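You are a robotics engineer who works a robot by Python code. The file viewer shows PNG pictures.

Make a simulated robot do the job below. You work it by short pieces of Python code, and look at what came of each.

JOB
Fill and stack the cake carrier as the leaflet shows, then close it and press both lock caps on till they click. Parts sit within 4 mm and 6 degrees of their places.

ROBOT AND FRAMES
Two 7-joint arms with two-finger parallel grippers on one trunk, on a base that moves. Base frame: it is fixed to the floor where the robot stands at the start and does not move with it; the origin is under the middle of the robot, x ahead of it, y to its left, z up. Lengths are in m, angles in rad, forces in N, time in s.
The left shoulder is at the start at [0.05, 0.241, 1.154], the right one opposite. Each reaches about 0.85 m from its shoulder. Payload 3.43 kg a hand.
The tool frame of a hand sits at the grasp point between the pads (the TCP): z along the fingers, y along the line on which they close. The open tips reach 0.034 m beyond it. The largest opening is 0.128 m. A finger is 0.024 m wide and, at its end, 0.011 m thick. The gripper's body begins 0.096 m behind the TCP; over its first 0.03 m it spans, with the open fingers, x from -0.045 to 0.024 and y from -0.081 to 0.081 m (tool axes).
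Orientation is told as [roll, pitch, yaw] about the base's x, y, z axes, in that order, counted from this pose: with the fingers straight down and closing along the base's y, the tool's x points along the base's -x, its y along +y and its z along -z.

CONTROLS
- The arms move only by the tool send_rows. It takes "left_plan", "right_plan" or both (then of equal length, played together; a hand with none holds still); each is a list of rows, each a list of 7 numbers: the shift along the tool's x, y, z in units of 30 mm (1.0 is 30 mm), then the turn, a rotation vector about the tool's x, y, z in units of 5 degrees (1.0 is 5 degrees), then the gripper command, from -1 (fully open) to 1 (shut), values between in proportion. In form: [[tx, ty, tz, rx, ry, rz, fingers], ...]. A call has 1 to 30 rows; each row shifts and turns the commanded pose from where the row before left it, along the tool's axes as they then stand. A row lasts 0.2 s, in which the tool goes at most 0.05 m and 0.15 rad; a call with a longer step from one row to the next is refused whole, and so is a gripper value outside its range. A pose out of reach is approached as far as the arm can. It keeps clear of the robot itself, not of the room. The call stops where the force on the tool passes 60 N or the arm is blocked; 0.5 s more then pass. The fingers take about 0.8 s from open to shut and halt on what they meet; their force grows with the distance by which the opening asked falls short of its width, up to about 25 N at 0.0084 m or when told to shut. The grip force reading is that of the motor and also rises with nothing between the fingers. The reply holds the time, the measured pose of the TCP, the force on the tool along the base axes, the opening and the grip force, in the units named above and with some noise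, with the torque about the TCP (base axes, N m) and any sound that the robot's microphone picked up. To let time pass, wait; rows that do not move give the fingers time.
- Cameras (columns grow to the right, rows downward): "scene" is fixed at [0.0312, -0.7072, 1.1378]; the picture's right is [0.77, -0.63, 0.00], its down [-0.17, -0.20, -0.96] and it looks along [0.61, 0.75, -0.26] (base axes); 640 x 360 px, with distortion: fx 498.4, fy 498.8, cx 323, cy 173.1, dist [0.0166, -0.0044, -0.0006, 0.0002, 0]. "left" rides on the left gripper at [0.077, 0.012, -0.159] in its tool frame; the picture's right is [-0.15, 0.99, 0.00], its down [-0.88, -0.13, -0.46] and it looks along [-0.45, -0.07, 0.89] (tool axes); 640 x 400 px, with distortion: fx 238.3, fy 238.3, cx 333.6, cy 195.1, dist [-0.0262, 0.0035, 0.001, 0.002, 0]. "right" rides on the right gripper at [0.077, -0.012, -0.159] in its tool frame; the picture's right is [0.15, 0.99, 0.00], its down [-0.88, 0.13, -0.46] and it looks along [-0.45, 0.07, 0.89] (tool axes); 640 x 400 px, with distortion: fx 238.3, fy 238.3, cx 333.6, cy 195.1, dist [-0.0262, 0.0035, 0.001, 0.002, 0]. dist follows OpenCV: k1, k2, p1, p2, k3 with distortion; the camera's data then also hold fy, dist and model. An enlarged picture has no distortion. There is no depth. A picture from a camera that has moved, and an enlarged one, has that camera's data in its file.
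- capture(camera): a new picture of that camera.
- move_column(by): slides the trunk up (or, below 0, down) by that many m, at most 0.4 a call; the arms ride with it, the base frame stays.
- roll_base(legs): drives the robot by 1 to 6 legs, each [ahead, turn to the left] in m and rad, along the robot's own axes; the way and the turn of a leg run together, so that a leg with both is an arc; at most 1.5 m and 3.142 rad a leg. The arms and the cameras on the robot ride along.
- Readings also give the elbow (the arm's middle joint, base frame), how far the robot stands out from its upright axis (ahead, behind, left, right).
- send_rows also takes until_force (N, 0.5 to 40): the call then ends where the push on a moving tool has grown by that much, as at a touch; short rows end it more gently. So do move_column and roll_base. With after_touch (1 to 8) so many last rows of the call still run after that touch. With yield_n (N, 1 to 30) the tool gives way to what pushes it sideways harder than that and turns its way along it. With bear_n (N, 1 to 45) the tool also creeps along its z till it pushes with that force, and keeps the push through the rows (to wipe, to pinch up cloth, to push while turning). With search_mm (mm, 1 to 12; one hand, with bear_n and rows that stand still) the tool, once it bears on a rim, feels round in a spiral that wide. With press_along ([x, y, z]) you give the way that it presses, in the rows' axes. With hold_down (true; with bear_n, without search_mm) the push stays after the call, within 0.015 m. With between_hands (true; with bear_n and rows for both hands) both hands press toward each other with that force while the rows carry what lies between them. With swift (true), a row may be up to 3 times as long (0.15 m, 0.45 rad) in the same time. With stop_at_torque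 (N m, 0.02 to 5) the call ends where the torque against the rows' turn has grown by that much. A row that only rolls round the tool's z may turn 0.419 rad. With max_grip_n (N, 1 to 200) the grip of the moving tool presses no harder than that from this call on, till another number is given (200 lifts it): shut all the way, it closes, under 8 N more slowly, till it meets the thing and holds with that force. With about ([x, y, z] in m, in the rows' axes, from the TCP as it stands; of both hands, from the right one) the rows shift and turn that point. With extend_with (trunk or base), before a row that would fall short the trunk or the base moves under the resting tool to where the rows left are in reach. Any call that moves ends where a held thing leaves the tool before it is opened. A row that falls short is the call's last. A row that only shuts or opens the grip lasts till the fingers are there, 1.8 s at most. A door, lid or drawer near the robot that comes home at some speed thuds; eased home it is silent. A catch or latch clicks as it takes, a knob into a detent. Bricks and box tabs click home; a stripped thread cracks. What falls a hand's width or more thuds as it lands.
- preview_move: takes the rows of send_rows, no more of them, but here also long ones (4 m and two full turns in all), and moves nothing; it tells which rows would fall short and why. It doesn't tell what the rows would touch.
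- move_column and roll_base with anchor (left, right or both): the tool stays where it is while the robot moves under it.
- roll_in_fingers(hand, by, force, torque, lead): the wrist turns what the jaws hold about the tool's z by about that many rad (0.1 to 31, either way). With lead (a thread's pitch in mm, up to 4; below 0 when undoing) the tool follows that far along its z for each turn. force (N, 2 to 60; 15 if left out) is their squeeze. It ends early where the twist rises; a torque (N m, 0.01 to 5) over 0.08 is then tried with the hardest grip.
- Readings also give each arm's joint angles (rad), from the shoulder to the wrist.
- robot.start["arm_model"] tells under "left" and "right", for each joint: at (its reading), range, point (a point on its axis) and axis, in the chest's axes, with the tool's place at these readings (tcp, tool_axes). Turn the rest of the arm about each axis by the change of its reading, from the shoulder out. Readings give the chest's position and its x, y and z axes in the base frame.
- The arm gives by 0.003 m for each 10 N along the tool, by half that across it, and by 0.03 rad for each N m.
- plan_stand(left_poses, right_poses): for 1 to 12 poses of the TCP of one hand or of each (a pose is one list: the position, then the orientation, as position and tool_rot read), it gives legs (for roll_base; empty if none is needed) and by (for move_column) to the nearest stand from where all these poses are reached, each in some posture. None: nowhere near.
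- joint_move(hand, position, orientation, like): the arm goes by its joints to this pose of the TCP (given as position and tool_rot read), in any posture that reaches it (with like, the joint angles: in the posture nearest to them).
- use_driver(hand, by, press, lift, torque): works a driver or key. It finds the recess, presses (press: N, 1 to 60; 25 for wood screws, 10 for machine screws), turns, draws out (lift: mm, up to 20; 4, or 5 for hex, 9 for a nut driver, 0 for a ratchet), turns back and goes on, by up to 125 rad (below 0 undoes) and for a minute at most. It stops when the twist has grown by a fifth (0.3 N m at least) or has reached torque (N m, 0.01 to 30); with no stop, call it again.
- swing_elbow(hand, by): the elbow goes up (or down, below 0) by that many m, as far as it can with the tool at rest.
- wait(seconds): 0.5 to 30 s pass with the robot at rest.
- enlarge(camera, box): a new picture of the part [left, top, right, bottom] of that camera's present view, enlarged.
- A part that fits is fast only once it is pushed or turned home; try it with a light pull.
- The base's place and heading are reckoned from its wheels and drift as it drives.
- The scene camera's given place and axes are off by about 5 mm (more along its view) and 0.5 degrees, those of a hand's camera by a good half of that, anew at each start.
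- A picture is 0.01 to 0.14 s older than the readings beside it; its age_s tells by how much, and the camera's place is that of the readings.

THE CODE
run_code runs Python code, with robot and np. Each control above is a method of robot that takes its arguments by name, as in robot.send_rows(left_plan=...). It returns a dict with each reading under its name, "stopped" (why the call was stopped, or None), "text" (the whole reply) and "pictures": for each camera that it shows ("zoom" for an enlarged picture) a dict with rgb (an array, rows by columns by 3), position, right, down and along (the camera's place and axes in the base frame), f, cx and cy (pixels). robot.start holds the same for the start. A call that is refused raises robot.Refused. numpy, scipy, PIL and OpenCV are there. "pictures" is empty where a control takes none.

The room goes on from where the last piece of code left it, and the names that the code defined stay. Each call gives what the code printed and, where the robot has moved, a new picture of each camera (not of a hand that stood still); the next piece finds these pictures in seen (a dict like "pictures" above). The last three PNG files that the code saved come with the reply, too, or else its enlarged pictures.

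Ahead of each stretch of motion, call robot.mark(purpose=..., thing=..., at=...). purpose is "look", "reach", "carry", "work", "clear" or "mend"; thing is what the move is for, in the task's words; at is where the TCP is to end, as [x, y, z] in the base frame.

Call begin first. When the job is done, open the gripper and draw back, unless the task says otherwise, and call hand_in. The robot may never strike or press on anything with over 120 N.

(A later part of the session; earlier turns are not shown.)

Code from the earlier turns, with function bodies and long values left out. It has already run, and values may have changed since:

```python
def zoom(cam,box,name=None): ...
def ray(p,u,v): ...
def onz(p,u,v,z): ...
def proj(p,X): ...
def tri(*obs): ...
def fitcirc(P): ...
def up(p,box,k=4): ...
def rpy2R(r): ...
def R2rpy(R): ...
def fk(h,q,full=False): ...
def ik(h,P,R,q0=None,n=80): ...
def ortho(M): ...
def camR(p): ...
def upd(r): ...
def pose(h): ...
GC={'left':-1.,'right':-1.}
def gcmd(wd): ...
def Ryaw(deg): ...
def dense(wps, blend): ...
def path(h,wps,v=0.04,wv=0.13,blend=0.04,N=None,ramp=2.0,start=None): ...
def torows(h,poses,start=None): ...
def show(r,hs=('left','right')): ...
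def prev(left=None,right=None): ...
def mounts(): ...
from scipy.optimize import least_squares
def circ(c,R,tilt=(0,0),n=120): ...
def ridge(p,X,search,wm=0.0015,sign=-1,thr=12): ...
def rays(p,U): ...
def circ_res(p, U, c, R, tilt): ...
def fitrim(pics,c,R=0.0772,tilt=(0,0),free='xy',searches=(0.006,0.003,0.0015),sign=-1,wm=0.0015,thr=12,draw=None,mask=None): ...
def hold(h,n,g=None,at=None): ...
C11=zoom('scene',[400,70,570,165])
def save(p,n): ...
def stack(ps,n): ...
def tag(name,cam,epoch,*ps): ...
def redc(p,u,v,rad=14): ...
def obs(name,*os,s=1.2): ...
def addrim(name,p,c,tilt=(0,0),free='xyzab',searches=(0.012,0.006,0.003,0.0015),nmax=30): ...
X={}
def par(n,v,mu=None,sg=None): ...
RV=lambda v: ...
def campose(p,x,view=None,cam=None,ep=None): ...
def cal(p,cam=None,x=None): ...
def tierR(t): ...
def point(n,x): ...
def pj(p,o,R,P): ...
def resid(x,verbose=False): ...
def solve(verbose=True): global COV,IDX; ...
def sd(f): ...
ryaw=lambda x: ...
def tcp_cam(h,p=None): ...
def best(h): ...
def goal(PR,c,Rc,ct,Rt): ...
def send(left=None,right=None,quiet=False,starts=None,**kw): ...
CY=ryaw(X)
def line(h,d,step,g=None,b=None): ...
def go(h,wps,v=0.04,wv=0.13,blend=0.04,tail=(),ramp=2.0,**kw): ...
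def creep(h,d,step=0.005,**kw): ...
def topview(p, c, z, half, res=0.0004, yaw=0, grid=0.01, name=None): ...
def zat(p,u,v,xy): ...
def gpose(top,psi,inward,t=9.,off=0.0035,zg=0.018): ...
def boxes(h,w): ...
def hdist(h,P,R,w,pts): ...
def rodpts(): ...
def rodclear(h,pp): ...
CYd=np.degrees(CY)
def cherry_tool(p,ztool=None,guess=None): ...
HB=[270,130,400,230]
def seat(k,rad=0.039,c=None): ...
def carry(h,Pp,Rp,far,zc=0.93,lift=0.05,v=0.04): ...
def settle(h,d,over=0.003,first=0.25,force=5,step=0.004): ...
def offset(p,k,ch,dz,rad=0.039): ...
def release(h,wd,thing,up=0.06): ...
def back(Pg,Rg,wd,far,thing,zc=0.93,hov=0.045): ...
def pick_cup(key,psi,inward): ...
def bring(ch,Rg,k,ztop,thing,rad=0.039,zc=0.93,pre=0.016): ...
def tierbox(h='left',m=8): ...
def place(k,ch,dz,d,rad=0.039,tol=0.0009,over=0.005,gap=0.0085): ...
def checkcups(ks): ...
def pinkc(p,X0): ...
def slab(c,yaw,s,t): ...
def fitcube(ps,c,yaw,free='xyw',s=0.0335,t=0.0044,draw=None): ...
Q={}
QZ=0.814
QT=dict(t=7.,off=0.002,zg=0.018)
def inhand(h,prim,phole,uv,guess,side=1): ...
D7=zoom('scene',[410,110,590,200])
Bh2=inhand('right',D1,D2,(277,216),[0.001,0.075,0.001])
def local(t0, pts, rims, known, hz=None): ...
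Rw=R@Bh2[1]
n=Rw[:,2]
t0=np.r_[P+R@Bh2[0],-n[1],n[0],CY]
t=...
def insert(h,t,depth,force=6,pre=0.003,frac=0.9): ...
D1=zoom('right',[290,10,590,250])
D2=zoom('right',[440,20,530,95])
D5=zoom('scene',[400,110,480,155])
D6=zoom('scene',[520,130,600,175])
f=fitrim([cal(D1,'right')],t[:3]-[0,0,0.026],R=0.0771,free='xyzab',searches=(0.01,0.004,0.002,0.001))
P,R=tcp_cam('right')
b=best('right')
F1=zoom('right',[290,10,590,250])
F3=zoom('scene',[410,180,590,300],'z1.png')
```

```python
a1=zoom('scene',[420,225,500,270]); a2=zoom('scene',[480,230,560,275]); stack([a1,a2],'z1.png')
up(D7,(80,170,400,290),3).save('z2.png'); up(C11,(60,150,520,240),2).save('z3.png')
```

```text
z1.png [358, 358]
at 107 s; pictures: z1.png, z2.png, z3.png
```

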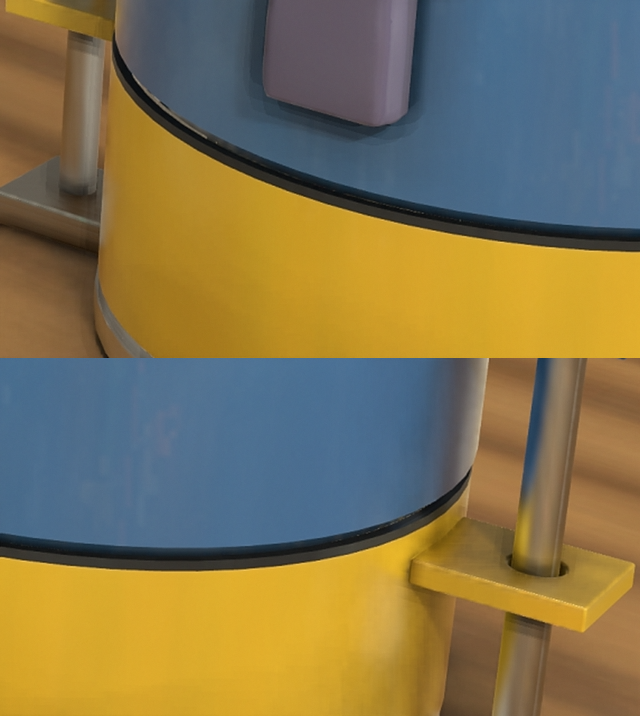

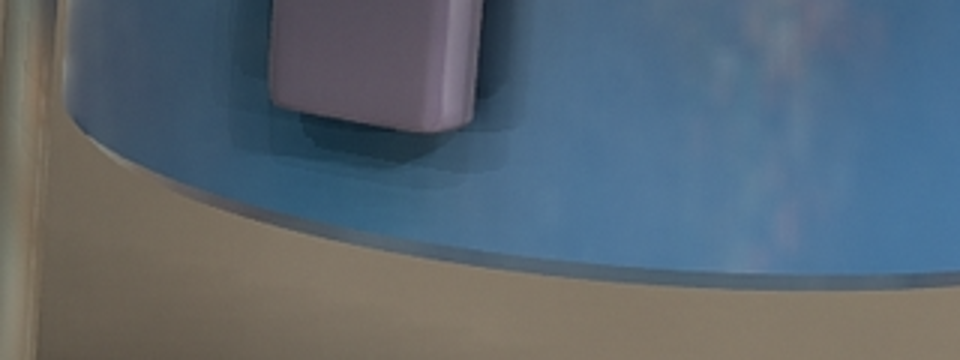

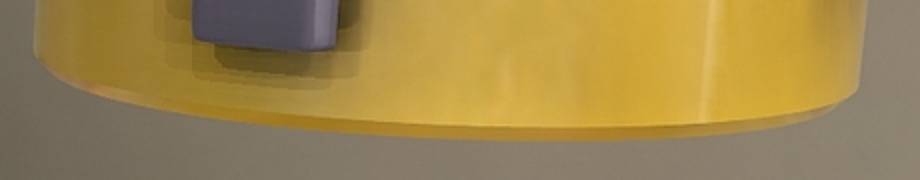

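```python
robot.mark(purpose='clear',thing='blue tier',at=[0.53,-0.49,1.06])
b=best('right'); g=gcmd(0.02); GC['right']=g
pp=[(b[0],b[1],g)]*2+path('right',[(b[0]+[0,0,0.12],b[1]),((0.53,-0.49,1.07),Ryaw(-50),gcmd(0.03))],start=b,blend=0.05)
assert rodclear('right',pp)>0.02
r=send(right=pp,starts={'right':b})
TC=np.array([0.6866,-0.2937,0.8908]); RB=tierbox('right',14); J1=zoom('right',RB); print(fitrim([cal(J1,'right')],TC,R=0.0771,free='xyzab'))
def pick_cube(key,psi,inward,force=7):
    p=zoom('left',[230,90,440,240]); q=cal(p,'left'); dP=0.5*(pose('left')[0]-tcp_cam('left',p)[0])
    f=fitcube([q],np.r_[Q[key][0][:2],QZ-dP[2]],np.radians(Q[key][1]),s=0.033,draw='z3.png'); print(f)
    assert np.linalg.norm(f[0][:2]-Q[key][0][:2])<0.006 and abs(f[1]-Q[key][1])<6
    c=f[0]+dP; psi=psi+(f[1]-Q[key][1])
    Pg,Rg=gpose([*c[:2],QZ],psi,inward,**QT)
    robot.mark(purpose='reach',thing='layered square',at=list(map(float,Pg)))
    r=go('left',[(Pg,Rg)],v=0.02,quiet=True)
    r=send(left=hold('left',1,1.0),max_grip_n=force)
    assert 0.029<r['left_grip_width']<0.036
    H=zoom('left',HB); P,R=tcp_cam('left',H); zz=QZ+0.5*(P[2]-pose('left')[0][2]); g=P+R@[0.002 if inward else -0.002,0,0.018]
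    f=fitcube([cal(H,'left')],np.r_[g[:2],zz],np.radians(psi),s=0.033,draw='z3.png'); ch=R.T@(f[0]-P); print(f,'in tool',ch,'yaw off',f[1]-np.degrees(R2rpy(R)[2]))
    return ch,H
def Rplace(psi,inward,t=7.): return rpy2R([0,np.radians(-t if inward else t),np.radians(psi)])
DZQ=-0.018
ch,H3=pick_cube('Q1',Q['Q1'][1],True)
r=bring(ch,Rplace(CYd-45,True),-45,0.8744,'layered square',rad=0.04,zc=0.975)
K1=zoom('left',tierbox()); K2=zoom('left',HB); stack([H3,K2],'z1.png'); stack([J1,K1],'z2.png')
d=offset(K1,-45,ch,DZQ,0.04)
```

```text
t 109.7 stopped: None
  right [0.5302, -0.4878, 1.07] [  0.06  -0.23 -50.08] F [0.2, -0.3, -0.4] M [0.0, 0.01, -0.01] w 0.0294 0.1 q [1.822, 1.215, -1.342, 2.046, -1.267, 1.934, -1.559]
   ["right joints allow a turn about the tool's z of: [4.538, -1.396]"]
(array([ 0.6856, -0.2928,  0.8901]), 0.0771, array([0.2137, 0.0831]), [113], 0.038)
(array([0.6994, 0.0423, 0.8136]), np.float64(17.77), 0.033, 0.0044, 0.153)
t 112.6 stopped: None
  left [0.6988, 0.0439, 0.8338] [ 0.17 -6.99 17.82] F [-0.14, 0.01, 0.01] M [0.0, 0.03, 0.01] w 0.0336 7.6 q [1.527, 0.913, -1.822, 2.007, 1.299, -1.333, 1.646]
   ["left joints allow a turn about the tool's z of: [4.712, -1.396]"]
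(array([0.6994, 0.0442, 0.813 ]), np.float64(17.77), 0.033, 0.0044, 0.145) in tool [0.0016 0.0004 0.0187] yaw off -0.054783596337653506
rows 17 rod clearance 0.0253
t 116.5 stopped: None
  left [0.7172, -0.3173, 0.9076] [  0.    -7.22 -36.15] F [0.2, -0.2, -0.5] M [0.0, 0.01, -0.02] w 0.0336 7.2 q [1.588, -0.18, -1.655, 1.0, 1.546, -1.415, 0.747]
   ["left joints allow a turn about the tool's z of: [3.665, -2.269]"]
z1.png [397, 397]
z2.png [397, 397]
tier (array([ 0.6858, -0.2969,  0.8928]), 0.0771, array([0., 0.]), [83], 0.03) to seat [ 0.0006 -0.0008 -0.0146]
at 116 s; pictures: scene, right, left, z3.png, z1.png, z2.png
```

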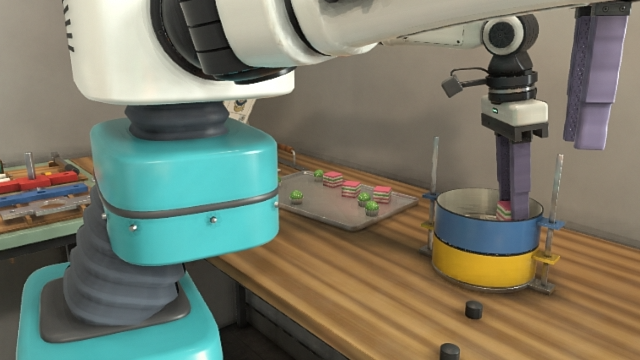

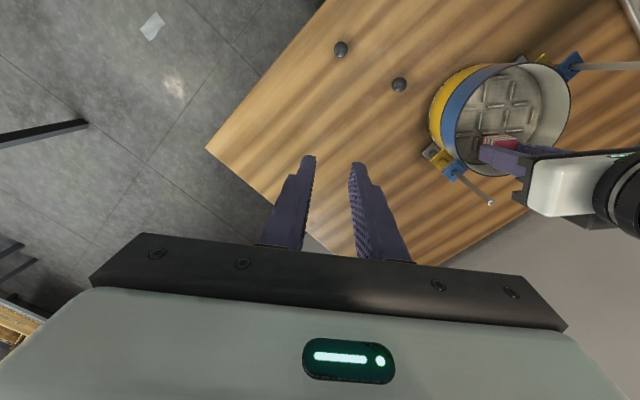

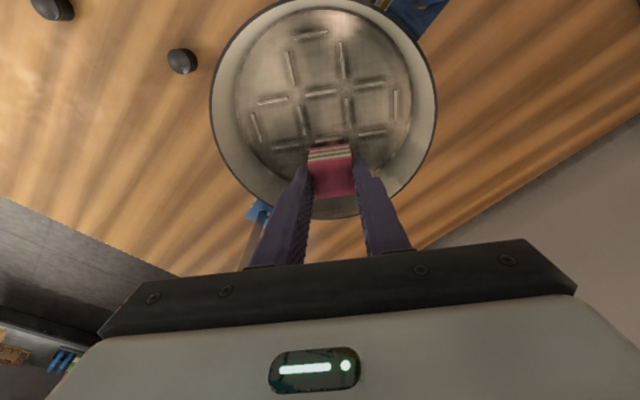

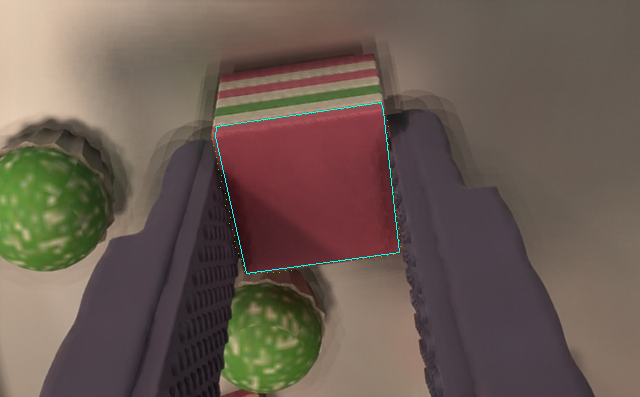

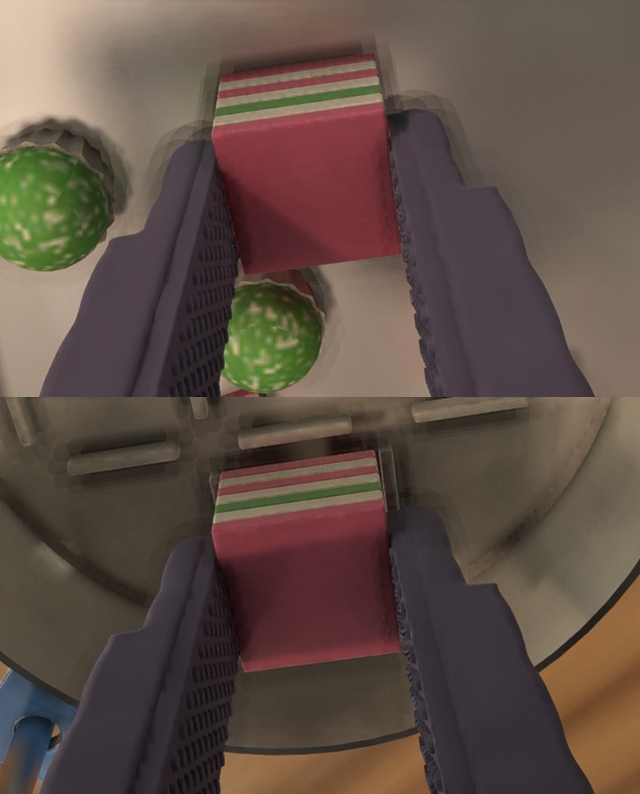

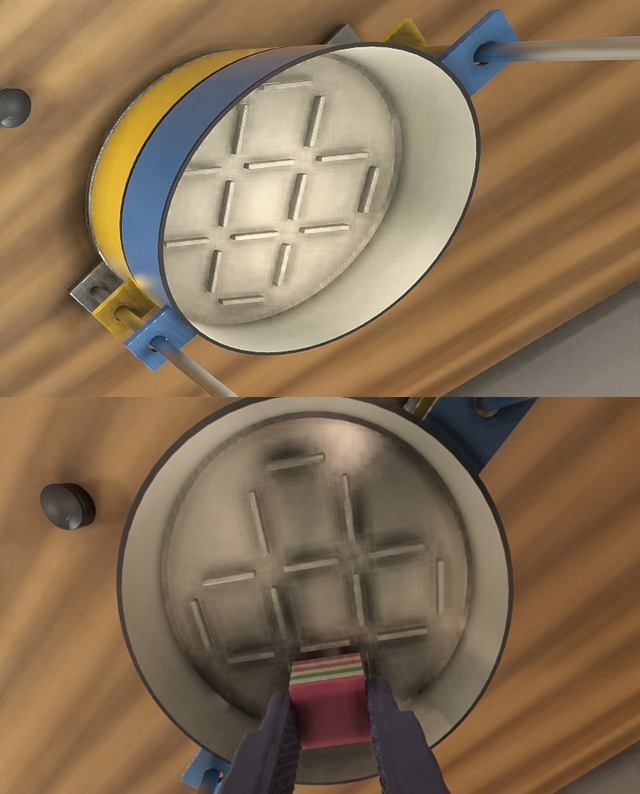

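```python
r,d,K1=place(-45,ch,DZQ,d,0.04,tol=0.0014)
K2=zoom('left',HB); K3=zoom('right',RB); stack([K2,K3],'z1.png')
```

```text
t 118.1 stopped: stopped in row 6 (left hand): the force on the tool changed by as much as was asked; the commanded pose now lies on the row's line, as far along as the tool got
  left [0.7151, -0.3191, 0.8986] [  0.    -7.22 -36.15] F [-0.6, -0.1, 0.0] M [0.0, 0.02, 0.01] w 0.0336 7.7 q [1.569, -0.185, -1.66, 0.995, 1.531, -1.403, 0.749]
   ["left joints allow a turn about the tool's z of: [3.665, -2.269]", "stopped in row 6 (left hand): the force on the tool changed by as much as was asked; the commanded pose now lies on the row's line, as far along as the tool got"]
moved [-0.0014 -0.0005 -0.0103] asked [ 0.0005 -0.0006 -0.0146]
tier (array([ 0.686 , -0.2948,  0.8912]), 0.0771, array([0., 0.]), [83], 0.046) to seat [ 0.0014  0.0005 -0.0045]
z1.png [397, 397]
at 118 s; pictures: scene, left, z1.png
```

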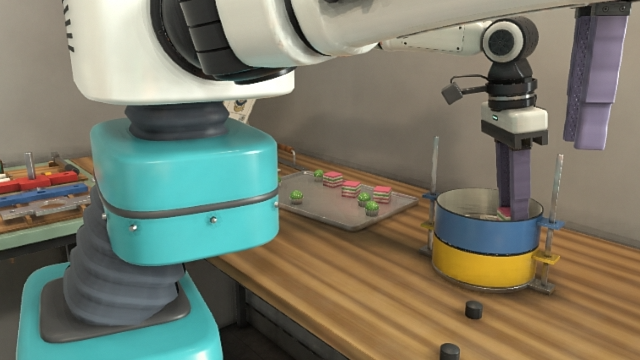

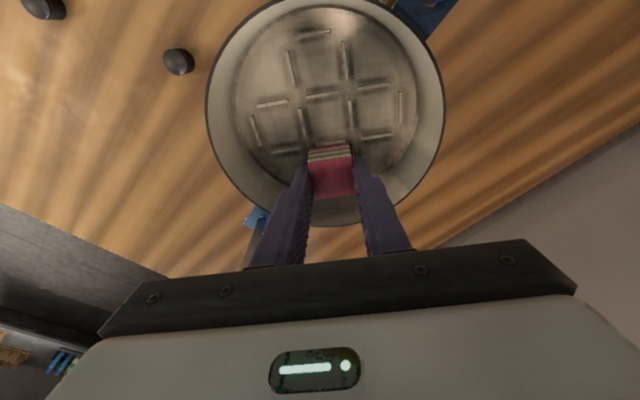

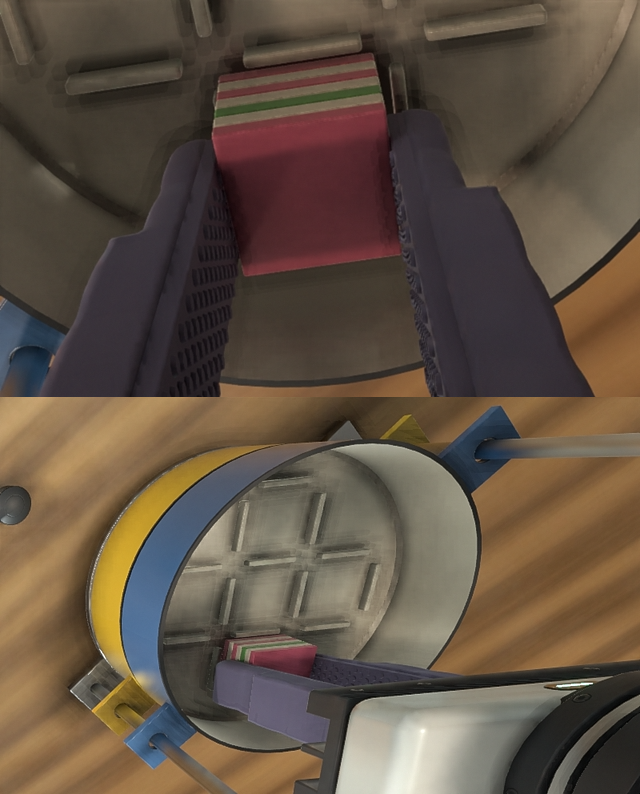

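```python
def pocketview(K1,K2,k,name,rad=0.04,half=0.035):
    c=fitrim([cal(K1,'left')],TC,R=0.0771,free='xyz')[0]; P,R=tcp_cam('left',K1)
    return topview(cal(K2,'left'),seat(k,rad,c),c[2]-0.0418,half,0.0001,np.radians(CYd+k),grid=0.005,name=name)
pocketview(K1,K2,-45,'z1.png')
c=fitrim([cal(K1,'left')],TC,R=0.0771,free='xyz')[0]
topview(cal(K1,'left'),c,c[2]-0.0418,0.07,0.0002,np.radians(CYd-45),name='z2.png');
```

```text
at 118 s; pictures: z1.png, z2.png
```

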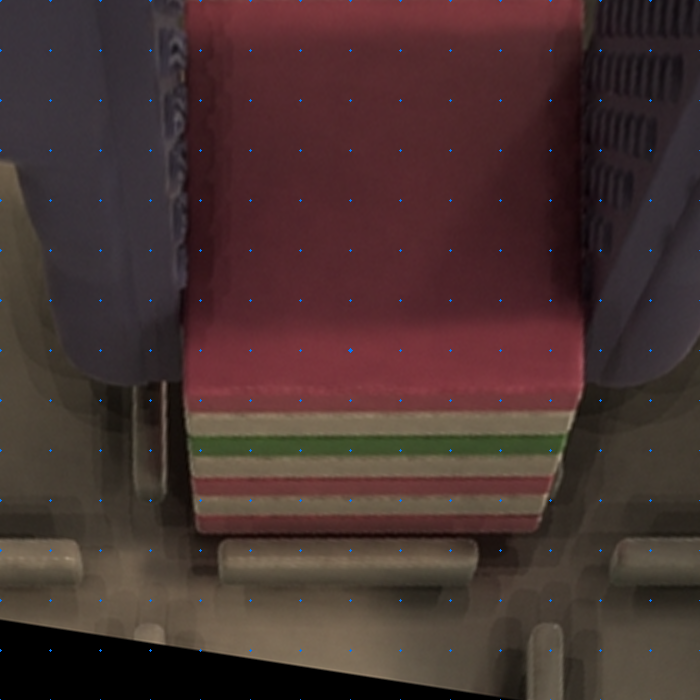

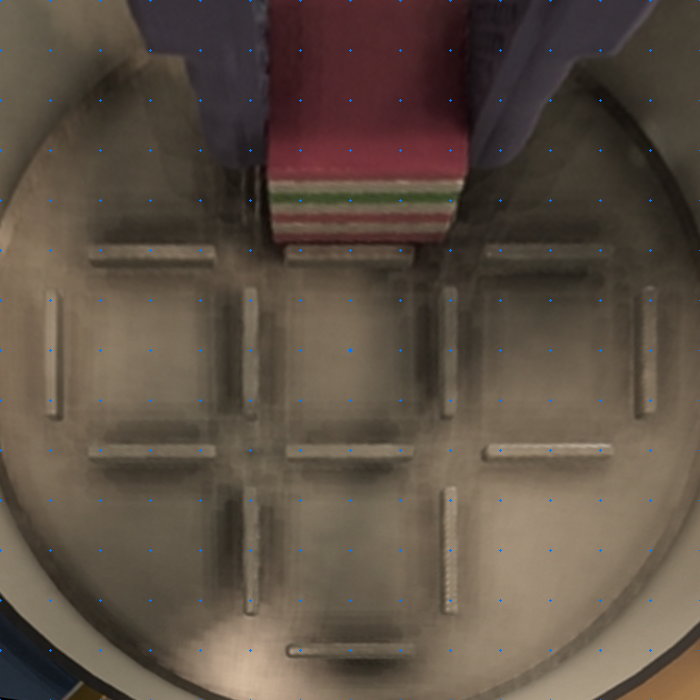

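```python
robot.mark(purpose='mend',thing='layered square',at=[0.7168,-0.3179,0.893])
ch[1]=0
b=best('left'); p1=b[0]+[0.0017,0.0012,0.0005]
pp=[(p1,b[1],1.0),(p1,b[1],1.0)]+[(p1-[0,0,0.003*(i+1)],b[1],1.0) for i in range(3)]
r=send(left=pp,starts={'left':b},until_force=5)
K1=zoom('left',tierbox()); K2=zoom('left',HB); d=offset(K1,-45,ch,DZQ,0.04); pocketview(K1,K2,-45,'z1.png');
```

```text
t 119.3 stopped: None
  left [0.718, -0.3159, 0.8927] [  0.    -7.28 -36.15] F [0.1, -1.0, 3.2] M [0.0, -0.03, 0.03] w 0.034 7.7 q [1.555, -0.178, -1.663, 0.997, 1.52, -1.395, 0.745]
   ["left joints allow a turn about the tool's z of: [3.665, -2.269]"]
tier (array([ 0.684 , -0.295 ,  0.8919]), 0.0771, array([0., 0.]), [78], 0.03) to seat [-0.0005 -0.0016  0.0015]
at 119 s; pictures: scene, left, z1.png
```

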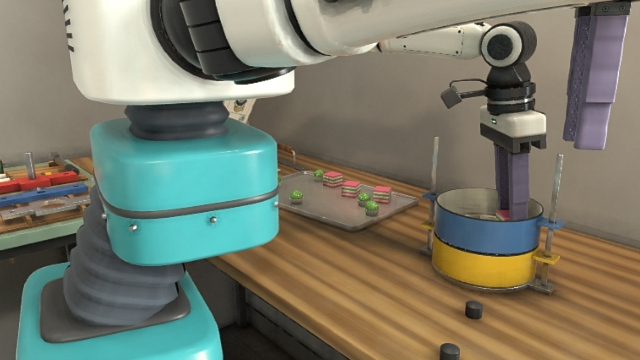

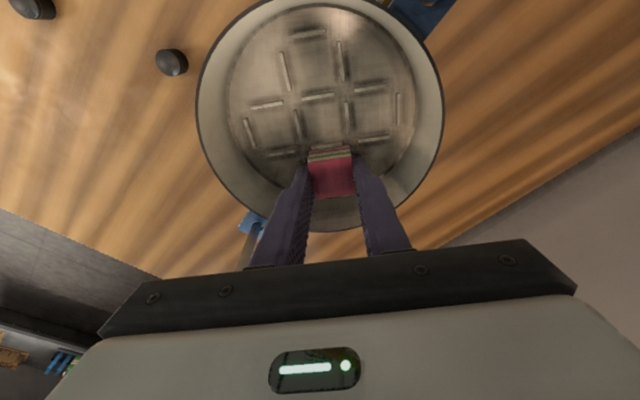

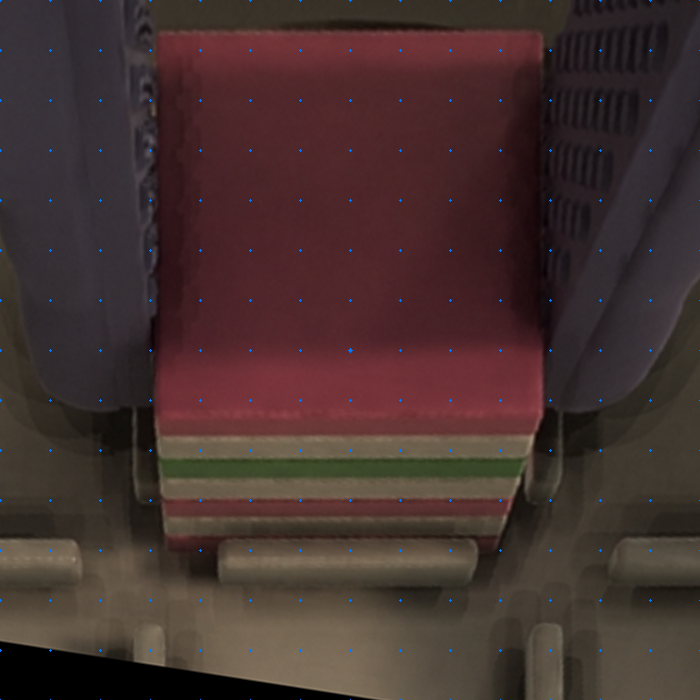

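```python
DZQ=-0.019
def checkcubes(ks):
    p=zoom('right',RB); q=cal(p,'right'); c=fitrim([q],TC,R=0.0771,free='xyz')[0]
    for k in ks:
        f=fitcube([q],np.r_[seat(k,0.04,c),c[2]-0.0164],np.radians(CYd+45),s=0.0335); print(k,'off',f[0][:2]-seat(k,0.04,c),'yaw',round(f[1]-CYd-45,1),f[4])
    return p
release('left',0.044,'layered square')
Pg,Rg=gpose([*Q['Q4'][0][:2],QZ],Q['Q4'][1],True,**QT)
r=back(Pg,Rg,0.05,True,'layered square',zc=0.97)
K3=checkcubes([-45])
ch,H3=pick_cube('Q4',Q['Q4'][1],True); ch[1]=0
r=bring(ch,Rplace(CYd+45,True),45,0.8744,'layered square',rad=0.04,zc=0.975)
K1=zoom('left',tierbox()); K2=zoom('left',HB); stack([H3,K2],'z1.png'); stack([K3,K1],'z2.png')
d=offset(K1,45,ch,DZQ,0.04)
```

```text
rows 15 rod clearance 0.0295
t 124.8 stopped: None
  left [0.7987, 0.0409, 0.8784] [-0.11 -6.88 31.63] F [0.2, -0.3, -0.2] M [0.0, -0.02, 0.01] w 0.0495 0.1 q [1.552, 0.757, -1.689, 1.588, 1.433, -1.438, 1.59]
   ["left joints allow a turn about the tool's z of: [4.538, -1.396]"]
-45 off [-0.0011  0.0007] yaw 0.2 0.396
(array([0.7969, 0.0373, 0.8129]), np.float64(31.43), 0.033, 0.0044, 0.182)
t 127.8 stopped: None
  left [0.7989, 0.0377, 0.8331] [-0.23 -6.93 31.57] F [0.12, -0.27, -0.29] M [-0.01, -0.02, -0.01] w 0.0339 5.1 q [1.51, 0.733, -1.758, 1.562, 1.403, -1.344, 1.607]
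   ["left joints allow a turn about the tool's z of: [4.538, -1.396]"]
(array([0.7982, 0.0362, 0.8131]), np.float64(31.42), 0.033, 0.0044, 0.098) in tool [0.0019 0.0003 0.0181] yaw off -0.12367727598072875
rows 15 rod clearance 0.0245
t 131.2 stopped: None
  left [0.7079, -0.2591, 0.9064] [ 0.29 -7.51 53.4 ] F [0.0, -1.6, -0.9] M [0.03, 0.01, 0.0] w 0.0336 4.9 q [1.604, -0.12, -1.679, 1.096, 1.562, -1.581, 2.335]
   ["left joints allow a turn about the tool's z of: [5.236, -0.698]"]
z1.png [397, 397]
z2.png [397, 397]
tier (array([ 0.6864, -0.2979,  0.8921]), 0.0771, array([0., 0.]), [81], 0.036) to seat [ 0.0019 -0.0036 -0.0152]
at 131 s; pictures: scene, left, z3.png, z1.png, z2.png
```

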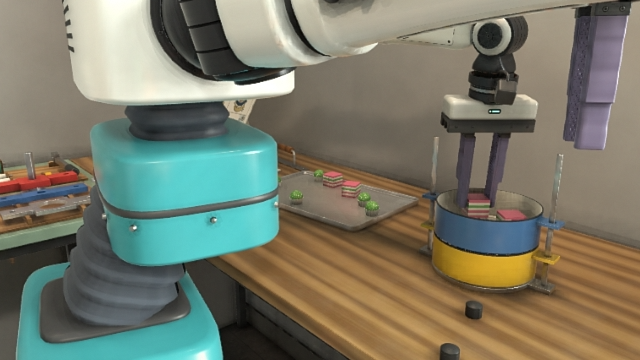

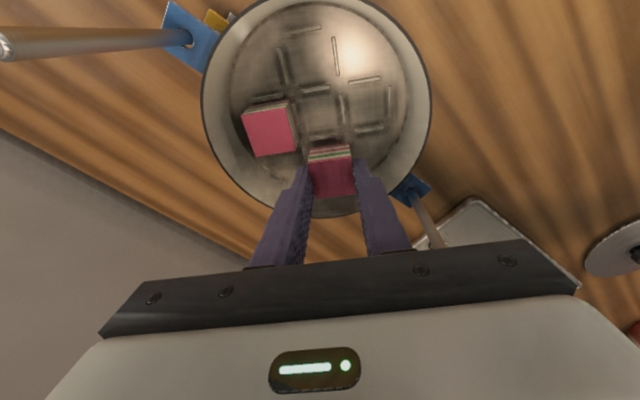

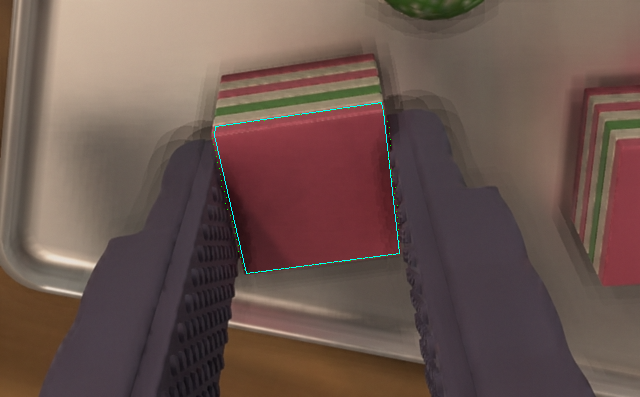

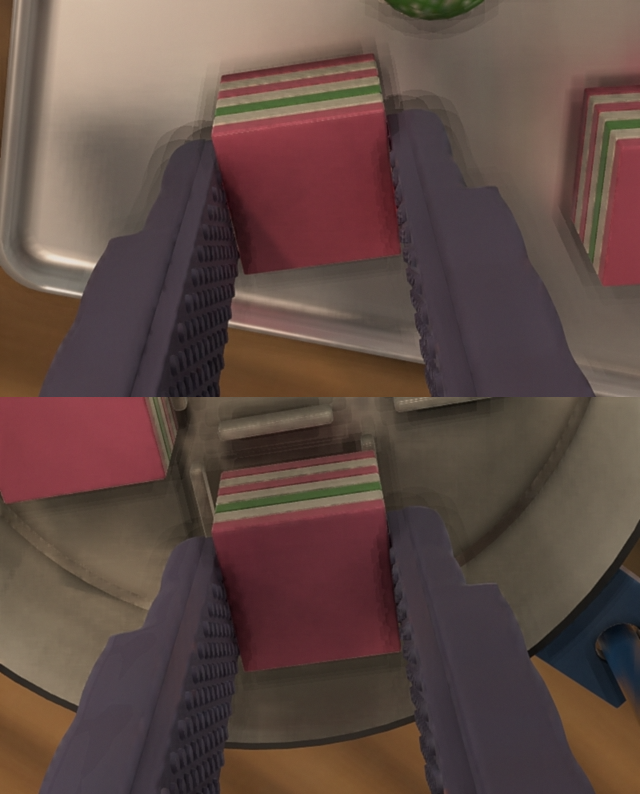

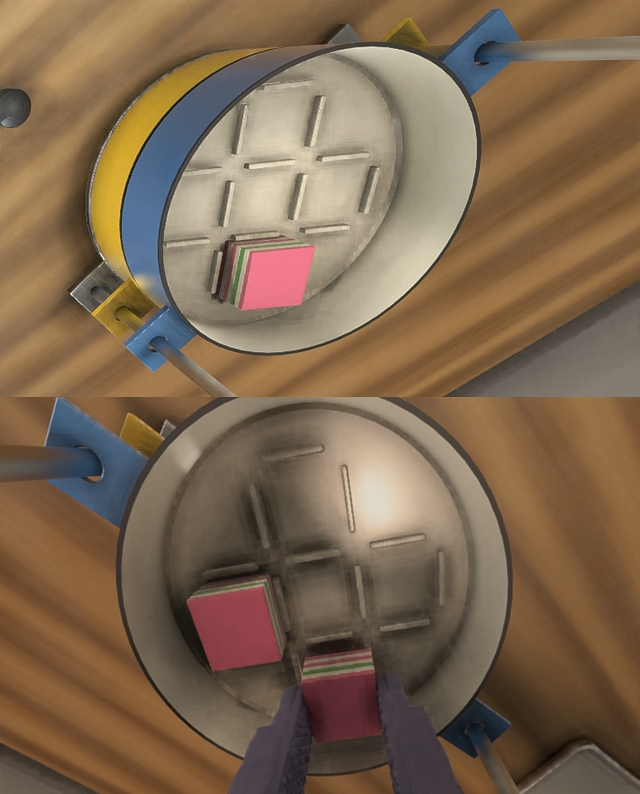

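```python
ch[1]=-0.0002; d=offset(K1,45,ch,DZQ,0.04)
r,d,K1=place(45,ch,DZQ,d,0.04,tol=0.0006,gap=0.0075,over=0.004)
K2=zoom('left',HB); pocketview(K1,K2,45,'z1.png');
```

```text
tier (array([ 0.6864, -0.2979,  0.8921]), 0.0771, array([0., 0.]), [81], 0.036) to seat [ 0.0017 -0.0035 -0.0152]
tier (array([ 0.686 , -0.2981,  0.8926]), 0.0771, array([0., 0.]), [80], 0.033) to seat [ 0.0008  0.0002 -0.0085]
t 133.2 stopped: stopped in row 4 (left hand): the force on the tool changed by as much as was asked; the commanded pose now lies on the row's line, as far along as the tool got
  left [0.7101, -0.2615, 0.8913] [ 0.34 -7.39 53.29] F [0.6, 0.9, -0.6] M [0.02, 0.01, 0.0] w 0.0336 5.1 q [1.574, -0.134, -1.688, 1.066, 1.539, -1.562, 2.323]
   ["left joints allow a turn about the tool's z of: [5.236, -0.698]", "stopped in row 4 (left hand): the force on the tool changed by as much as was asked; the commanded pose now lies on the row's line, as far along as the tool got"]
moved [ 0.002   0.002  -0.0087] asked [ 0.0006  0.0002 -0.0085]
tier (array([ 0.6866, -0.2974,  0.8934]), 0.0771, array([0., 0.]), [78], 0.04) to seat [-0.0007 -0.0009  0.    ]
at 133 s; pictures: scene, left, z1.png
```

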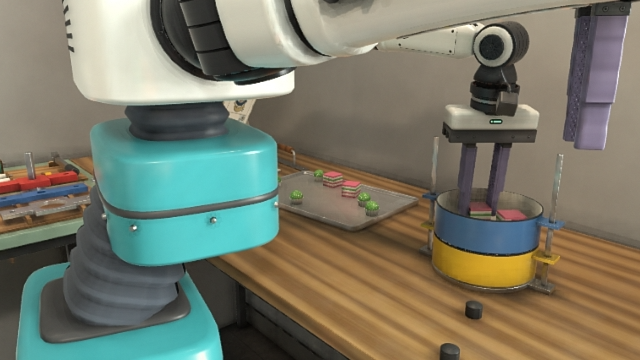

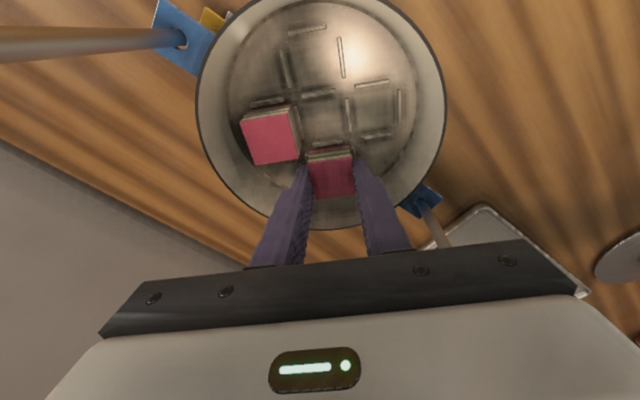

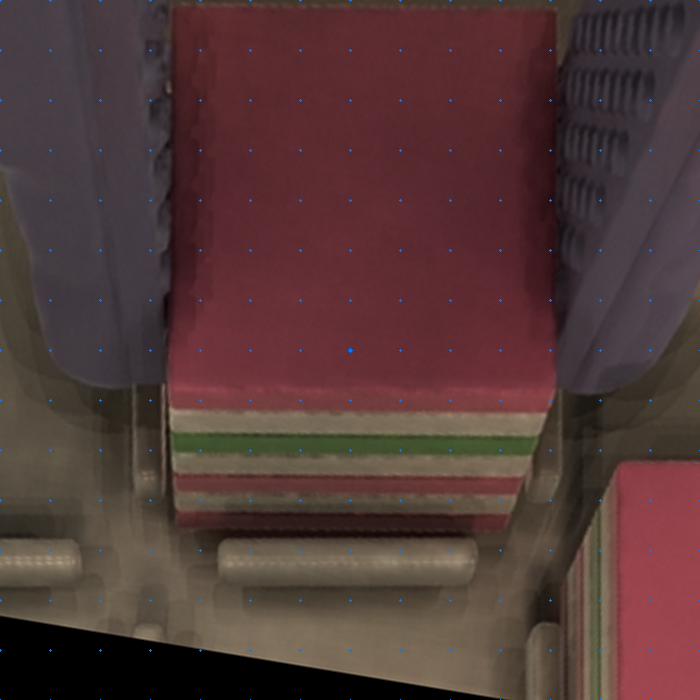

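```python
release('left',0.044,'layered square')
Pg,Rg=gpose([*Q['Q2'][0][:2],QZ],Q['Q2'][1]-90,False,**QT)
r=back(Pg,Rg,0.05,True,'layered square',zc=0.97)
K3=checkcubes([-45,45])
ch,H3=pick_cube('Q2',Q['Q2'][1]-90,False); ch[1]=-0.0002
r=bring(ch,Rplace(CYd-45,False),135,0.8744,'layered square',rad=0.04,zc=0.975)
K1=zoom('left',tierbox()); K2=zoom('left',HB); stack([H3,K2],'z1.png'); stack([K3,K1],'z2.png')
d=offset(K1,135,ch,DZQ,0.04)
```

```text
rows 21 rod clearance 0.0213
t 139.9 stopped: None
  left [0.7755, 0.1154, 0.8756] [ -0.11   6.88 -64.  ] F [-0.5, 0.1, 0.0] M [-0.01, -0.03, 0.04] w 0.0507 0.1 q [1.531, 0.89, -1.66, 1.567, 1.517, -1.567, -0.248]
   ["left joints allow a turn about the tool's z of: [2.618, -3.142]"]
-45 off [-0.0011  0.0008] yaw -0.0 0.339
45 off [-0.0002  0.0004] yaw -0.4 0.378
(array([0.772 , 0.1112, 0.8138]), np.float64(26.49), 0.033, 0.0044, 0.154)
t 143.2 stopped: None
  left [0.7709, 0.1137, 0.8332] [ -0.17   6.99 -63.43] F [-0.08, -0.16, 0.13] M [0.0, 0.0, -0.03] w 0.0337 6.8 q [1.447, 0.876, -1.677, 1.552, 1.468, -1.487, -0.227]
   ["left joints allow a turn about the tool's z of: [2.793, -3.142]"]
(array([0.7721, 0.1116, 0.8137]), np.float64(-63.67), 0.033, 0.0044, 0.137) in tool [-0.0033  0.0004  0.0186] yaw off -0.13055438138439257
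rows 18 rod clearance 0.0249
t 147.2 stopped: None
  left [0.6555, -0.2711, 0.9086] [  0.11   6.99 -36.38] F [-0.4, 0.1, 0.6] M [-0.02, 0.0, -0.03] w 0.0337 7.7 q [1.58, -0.12, -1.641, 1.138, 1.695, -1.597, 0.81]
   ["left joints allow a turn about the tool's z of: [3.665, -2.269]"]
z1.png [397, 397]
z2.png [397, 397]
tier (array([ 0.6857, -0.2959,  0.8917]), 0.0771, array([0., 0.]), [64], 0.027) to seat [-0.0009  0.0008 -0.016 ]
at 147 s; pictures: scene, left, z3.png, z1.png, z2.png
```

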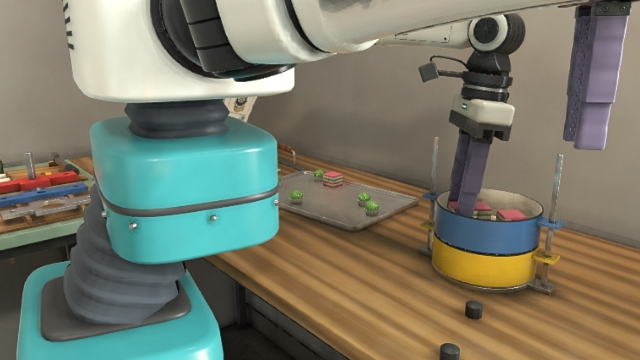

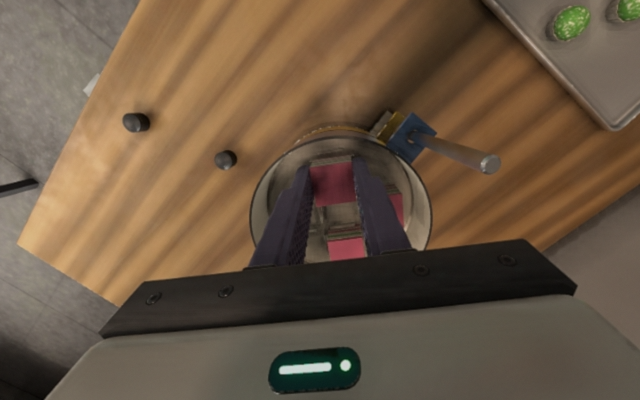

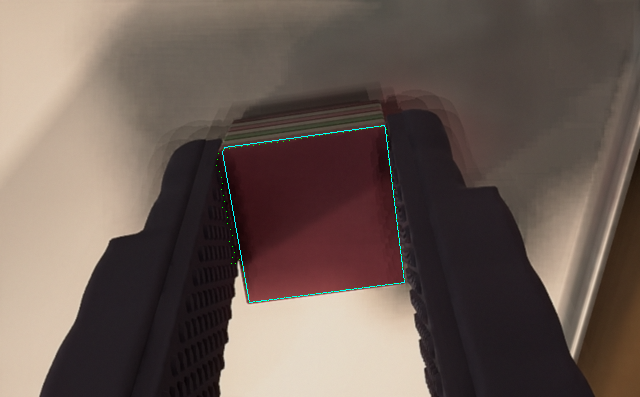

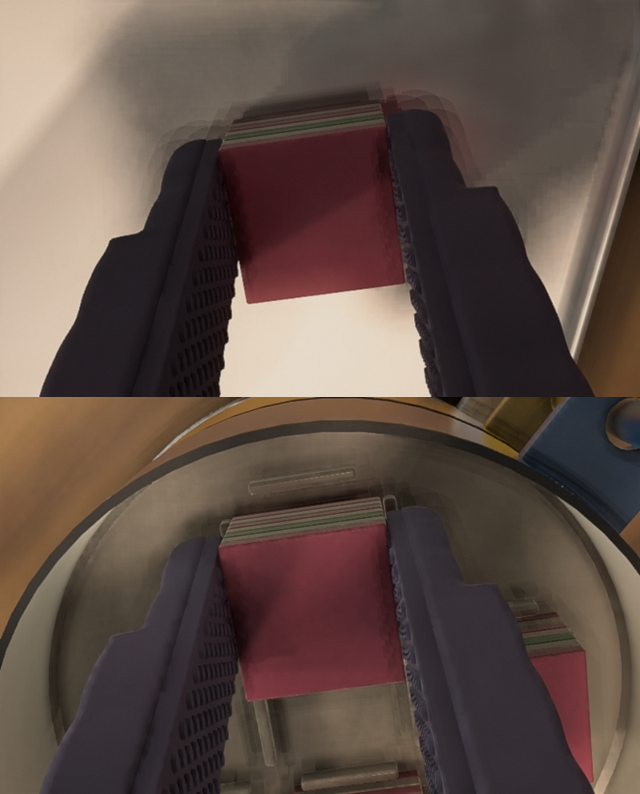

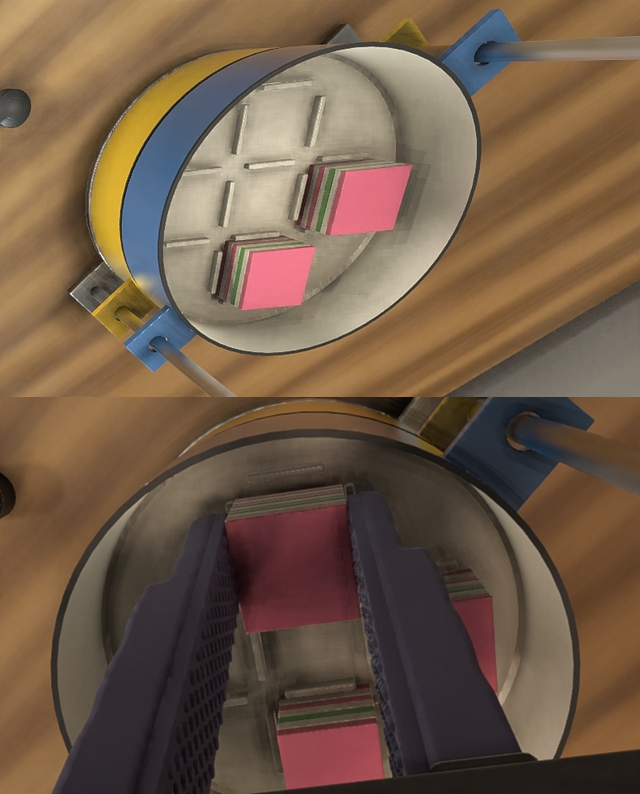

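```python
r,d,K1=place(135,ch,DZQ,d,0.04,tol=0.0006,gap=0.0075,over=0.004)
K2=zoom('left',HB); pocketview(K1,K2,135,'z1.png');
```

```text
tier (array([ 0.6855, -0.2963,  0.8921]), 0.0771, array([0., 0.]), [62], 0.042) to seat [ 0.0017 -0.0007 -0.0067]
t 149.3 stopped: stopped in row 4 (left hand): the force on the tool changed by as much as was asked; the commanded pose now lies on the row's line, as far along as the tool got
  left [0.6539, -0.2702, 0.8929] [  0.11   6.99 -36.38] F [-0.3, 0.0, 0.8] M [0.0, 0.03, -0.03] w 0.0337 7.1 q [1.55, -0.117, -1.653, 1.141, 1.672, -1.576, 0.808]
   ["left joints allow a turn about the tool's z of: [3.665, -2.094]", "stopped in row 4 (left hand): the force on the tool changed by as much as was asked; the commanded pose now lies on the row's line, as far along as the tool got"]
moved [ 0.0025  0.0006 -0.0064] asked [ 0.0013 -0.0006 -0.0067]
tier (array([ 0.6854, -0.2944,  0.8917]), 0.0771, array([0., 0.]), [60], 0.03) to seat [-0.0009 -0.0006 -0.0001]
at 149 s; pictures: scene, left, z1.png
```

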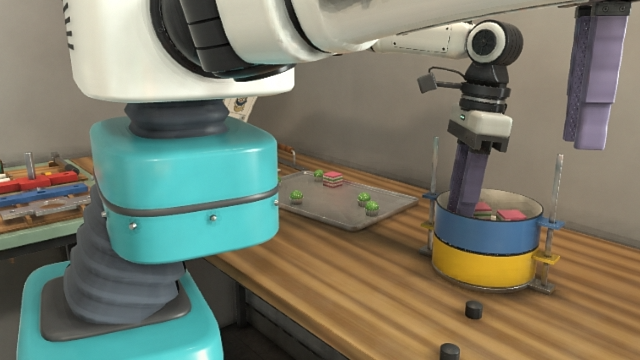

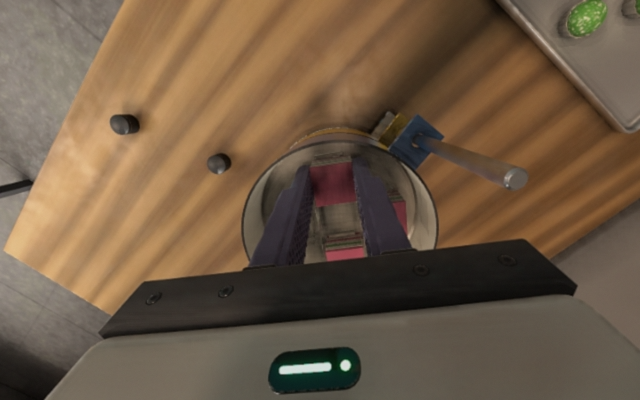

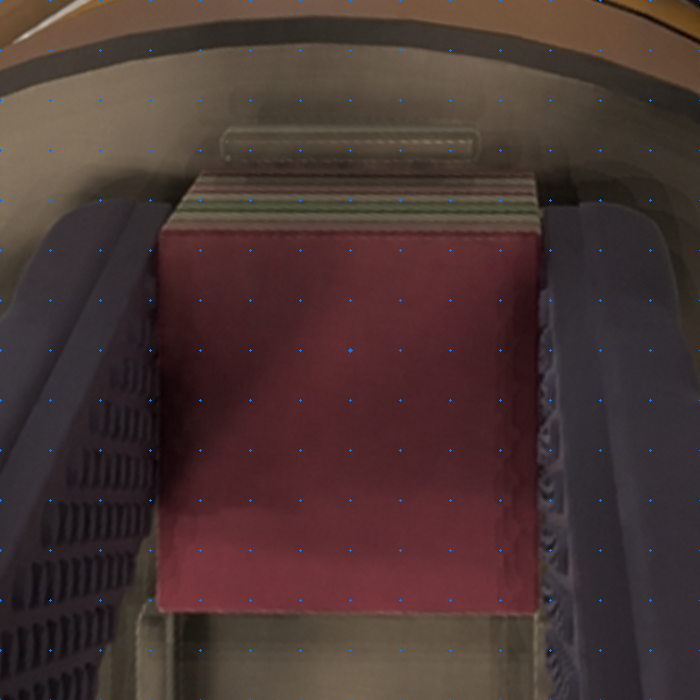

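```python
release('left',0.044,'layered square')
Pg,Rg=gpose([*Q['Q3'][0][:2],QZ],Q['Q3'][1]-90,True,**QT)
r=back(Pg,Rg,0.05,False,'layered square',zc=0.97)
K3=checkcubes([-45,45,135]); TR2=zoom('left',[0,0,640,260]); TR2f=robot.capture(camera='left')['pictures']['left']
ch,H3=pick_cube('Q3',Q['Q3'][1]-90,True); ch[1]=-0.0002
r=bring(ch,Rplace(CYd-135,True),-135,0.8744,'layered square',rad=0.04,zc=0.975)
K1=zoom('left',tierbox()); K2=zoom('left',HB); stack([H3,K2],'z1.png'); stack([K3,TR2],'z2.png')
d=offset(K1,-135,ch,DZQ,0.04)
```

```text
rows 17 rod clearance 0.0196
t 155.3 stopped: None
  left [0.7921, 0.201, 0.8755] [  0.17  -6.88 -83.08] F [0.2, -0.3, -0.7] M [0.0, 0.0, -0.01] w 0.0496 0.0 q [1.45, 1.159, -1.566, 1.506, 1.625, -1.389, -0.925]
   ["left joints allow a turn about the tool's z of: [2.094, -3.84]"]
-45 off [-0.0012  0.0007] yaw 0.1 0.356
45 off [-0.0001  0.0005] yaw -0.6 0.379
135 off [0.0004 0.0004] yaw -1.1 0.289
(array([0.7894, 0.1996, 0.8138]), np.float64(6.69), 0.033, 0.0044, 0.198)
t 158.3 stopped: None
  left [0.7901, 0.2015, 0.8325] [  0.06  -6.93 -83.65] F [0.18, -0.06, 0.09] M [-0.02, 0.01, 0.02] w 0.0337 5.5 q [1.363, 1.143, -1.58, 1.477, 1.602, -1.295, -0.951]
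   ["left joints allow a turn about the tool's z of: [1.92, -3.84]"]
(array([0.7905, 0.2007, 0.8139]), np.float64(-83.66), 0.033, 0.0044, 0.922) in tool [0.0015 0.0004 0.0183] yaw off -0.03914699776576924
rows 21 rod clearance 0.0255
t 161.2 stopped: stopped in row 13 (left hand): the held thing left the tool; the commanded pose is now the measured one
  left [0.673, -0.0486, 0.9795] [  -0.17   -6.93 -109.21] F [-0.6, -0.2, -0.3] M [-0.08, 0.0, -0.03] w 0.0165 0.0 q [1.623, 0.737, -1.468, 1.913, 1.717, -1.587, -0.531]
   ["left joints allow a turn about the tool's z of: [2.443, -3.491]", 'heard: thud', 'stopped in row 13 (left hand): the held thing left the tool; the commanded pose is now the measured one']
z1.png [397, 397]
z2.png [397, 397]
tier (array([ 0.6854, -0.2842,  0.9003]), 0.0771, array([0., 0.]), [24], 0.103) to seat [-0.0111 -0.2642 -0.0781]
at 162 s; pictures: scene, left, z3.png, z1.png, z2.png
```

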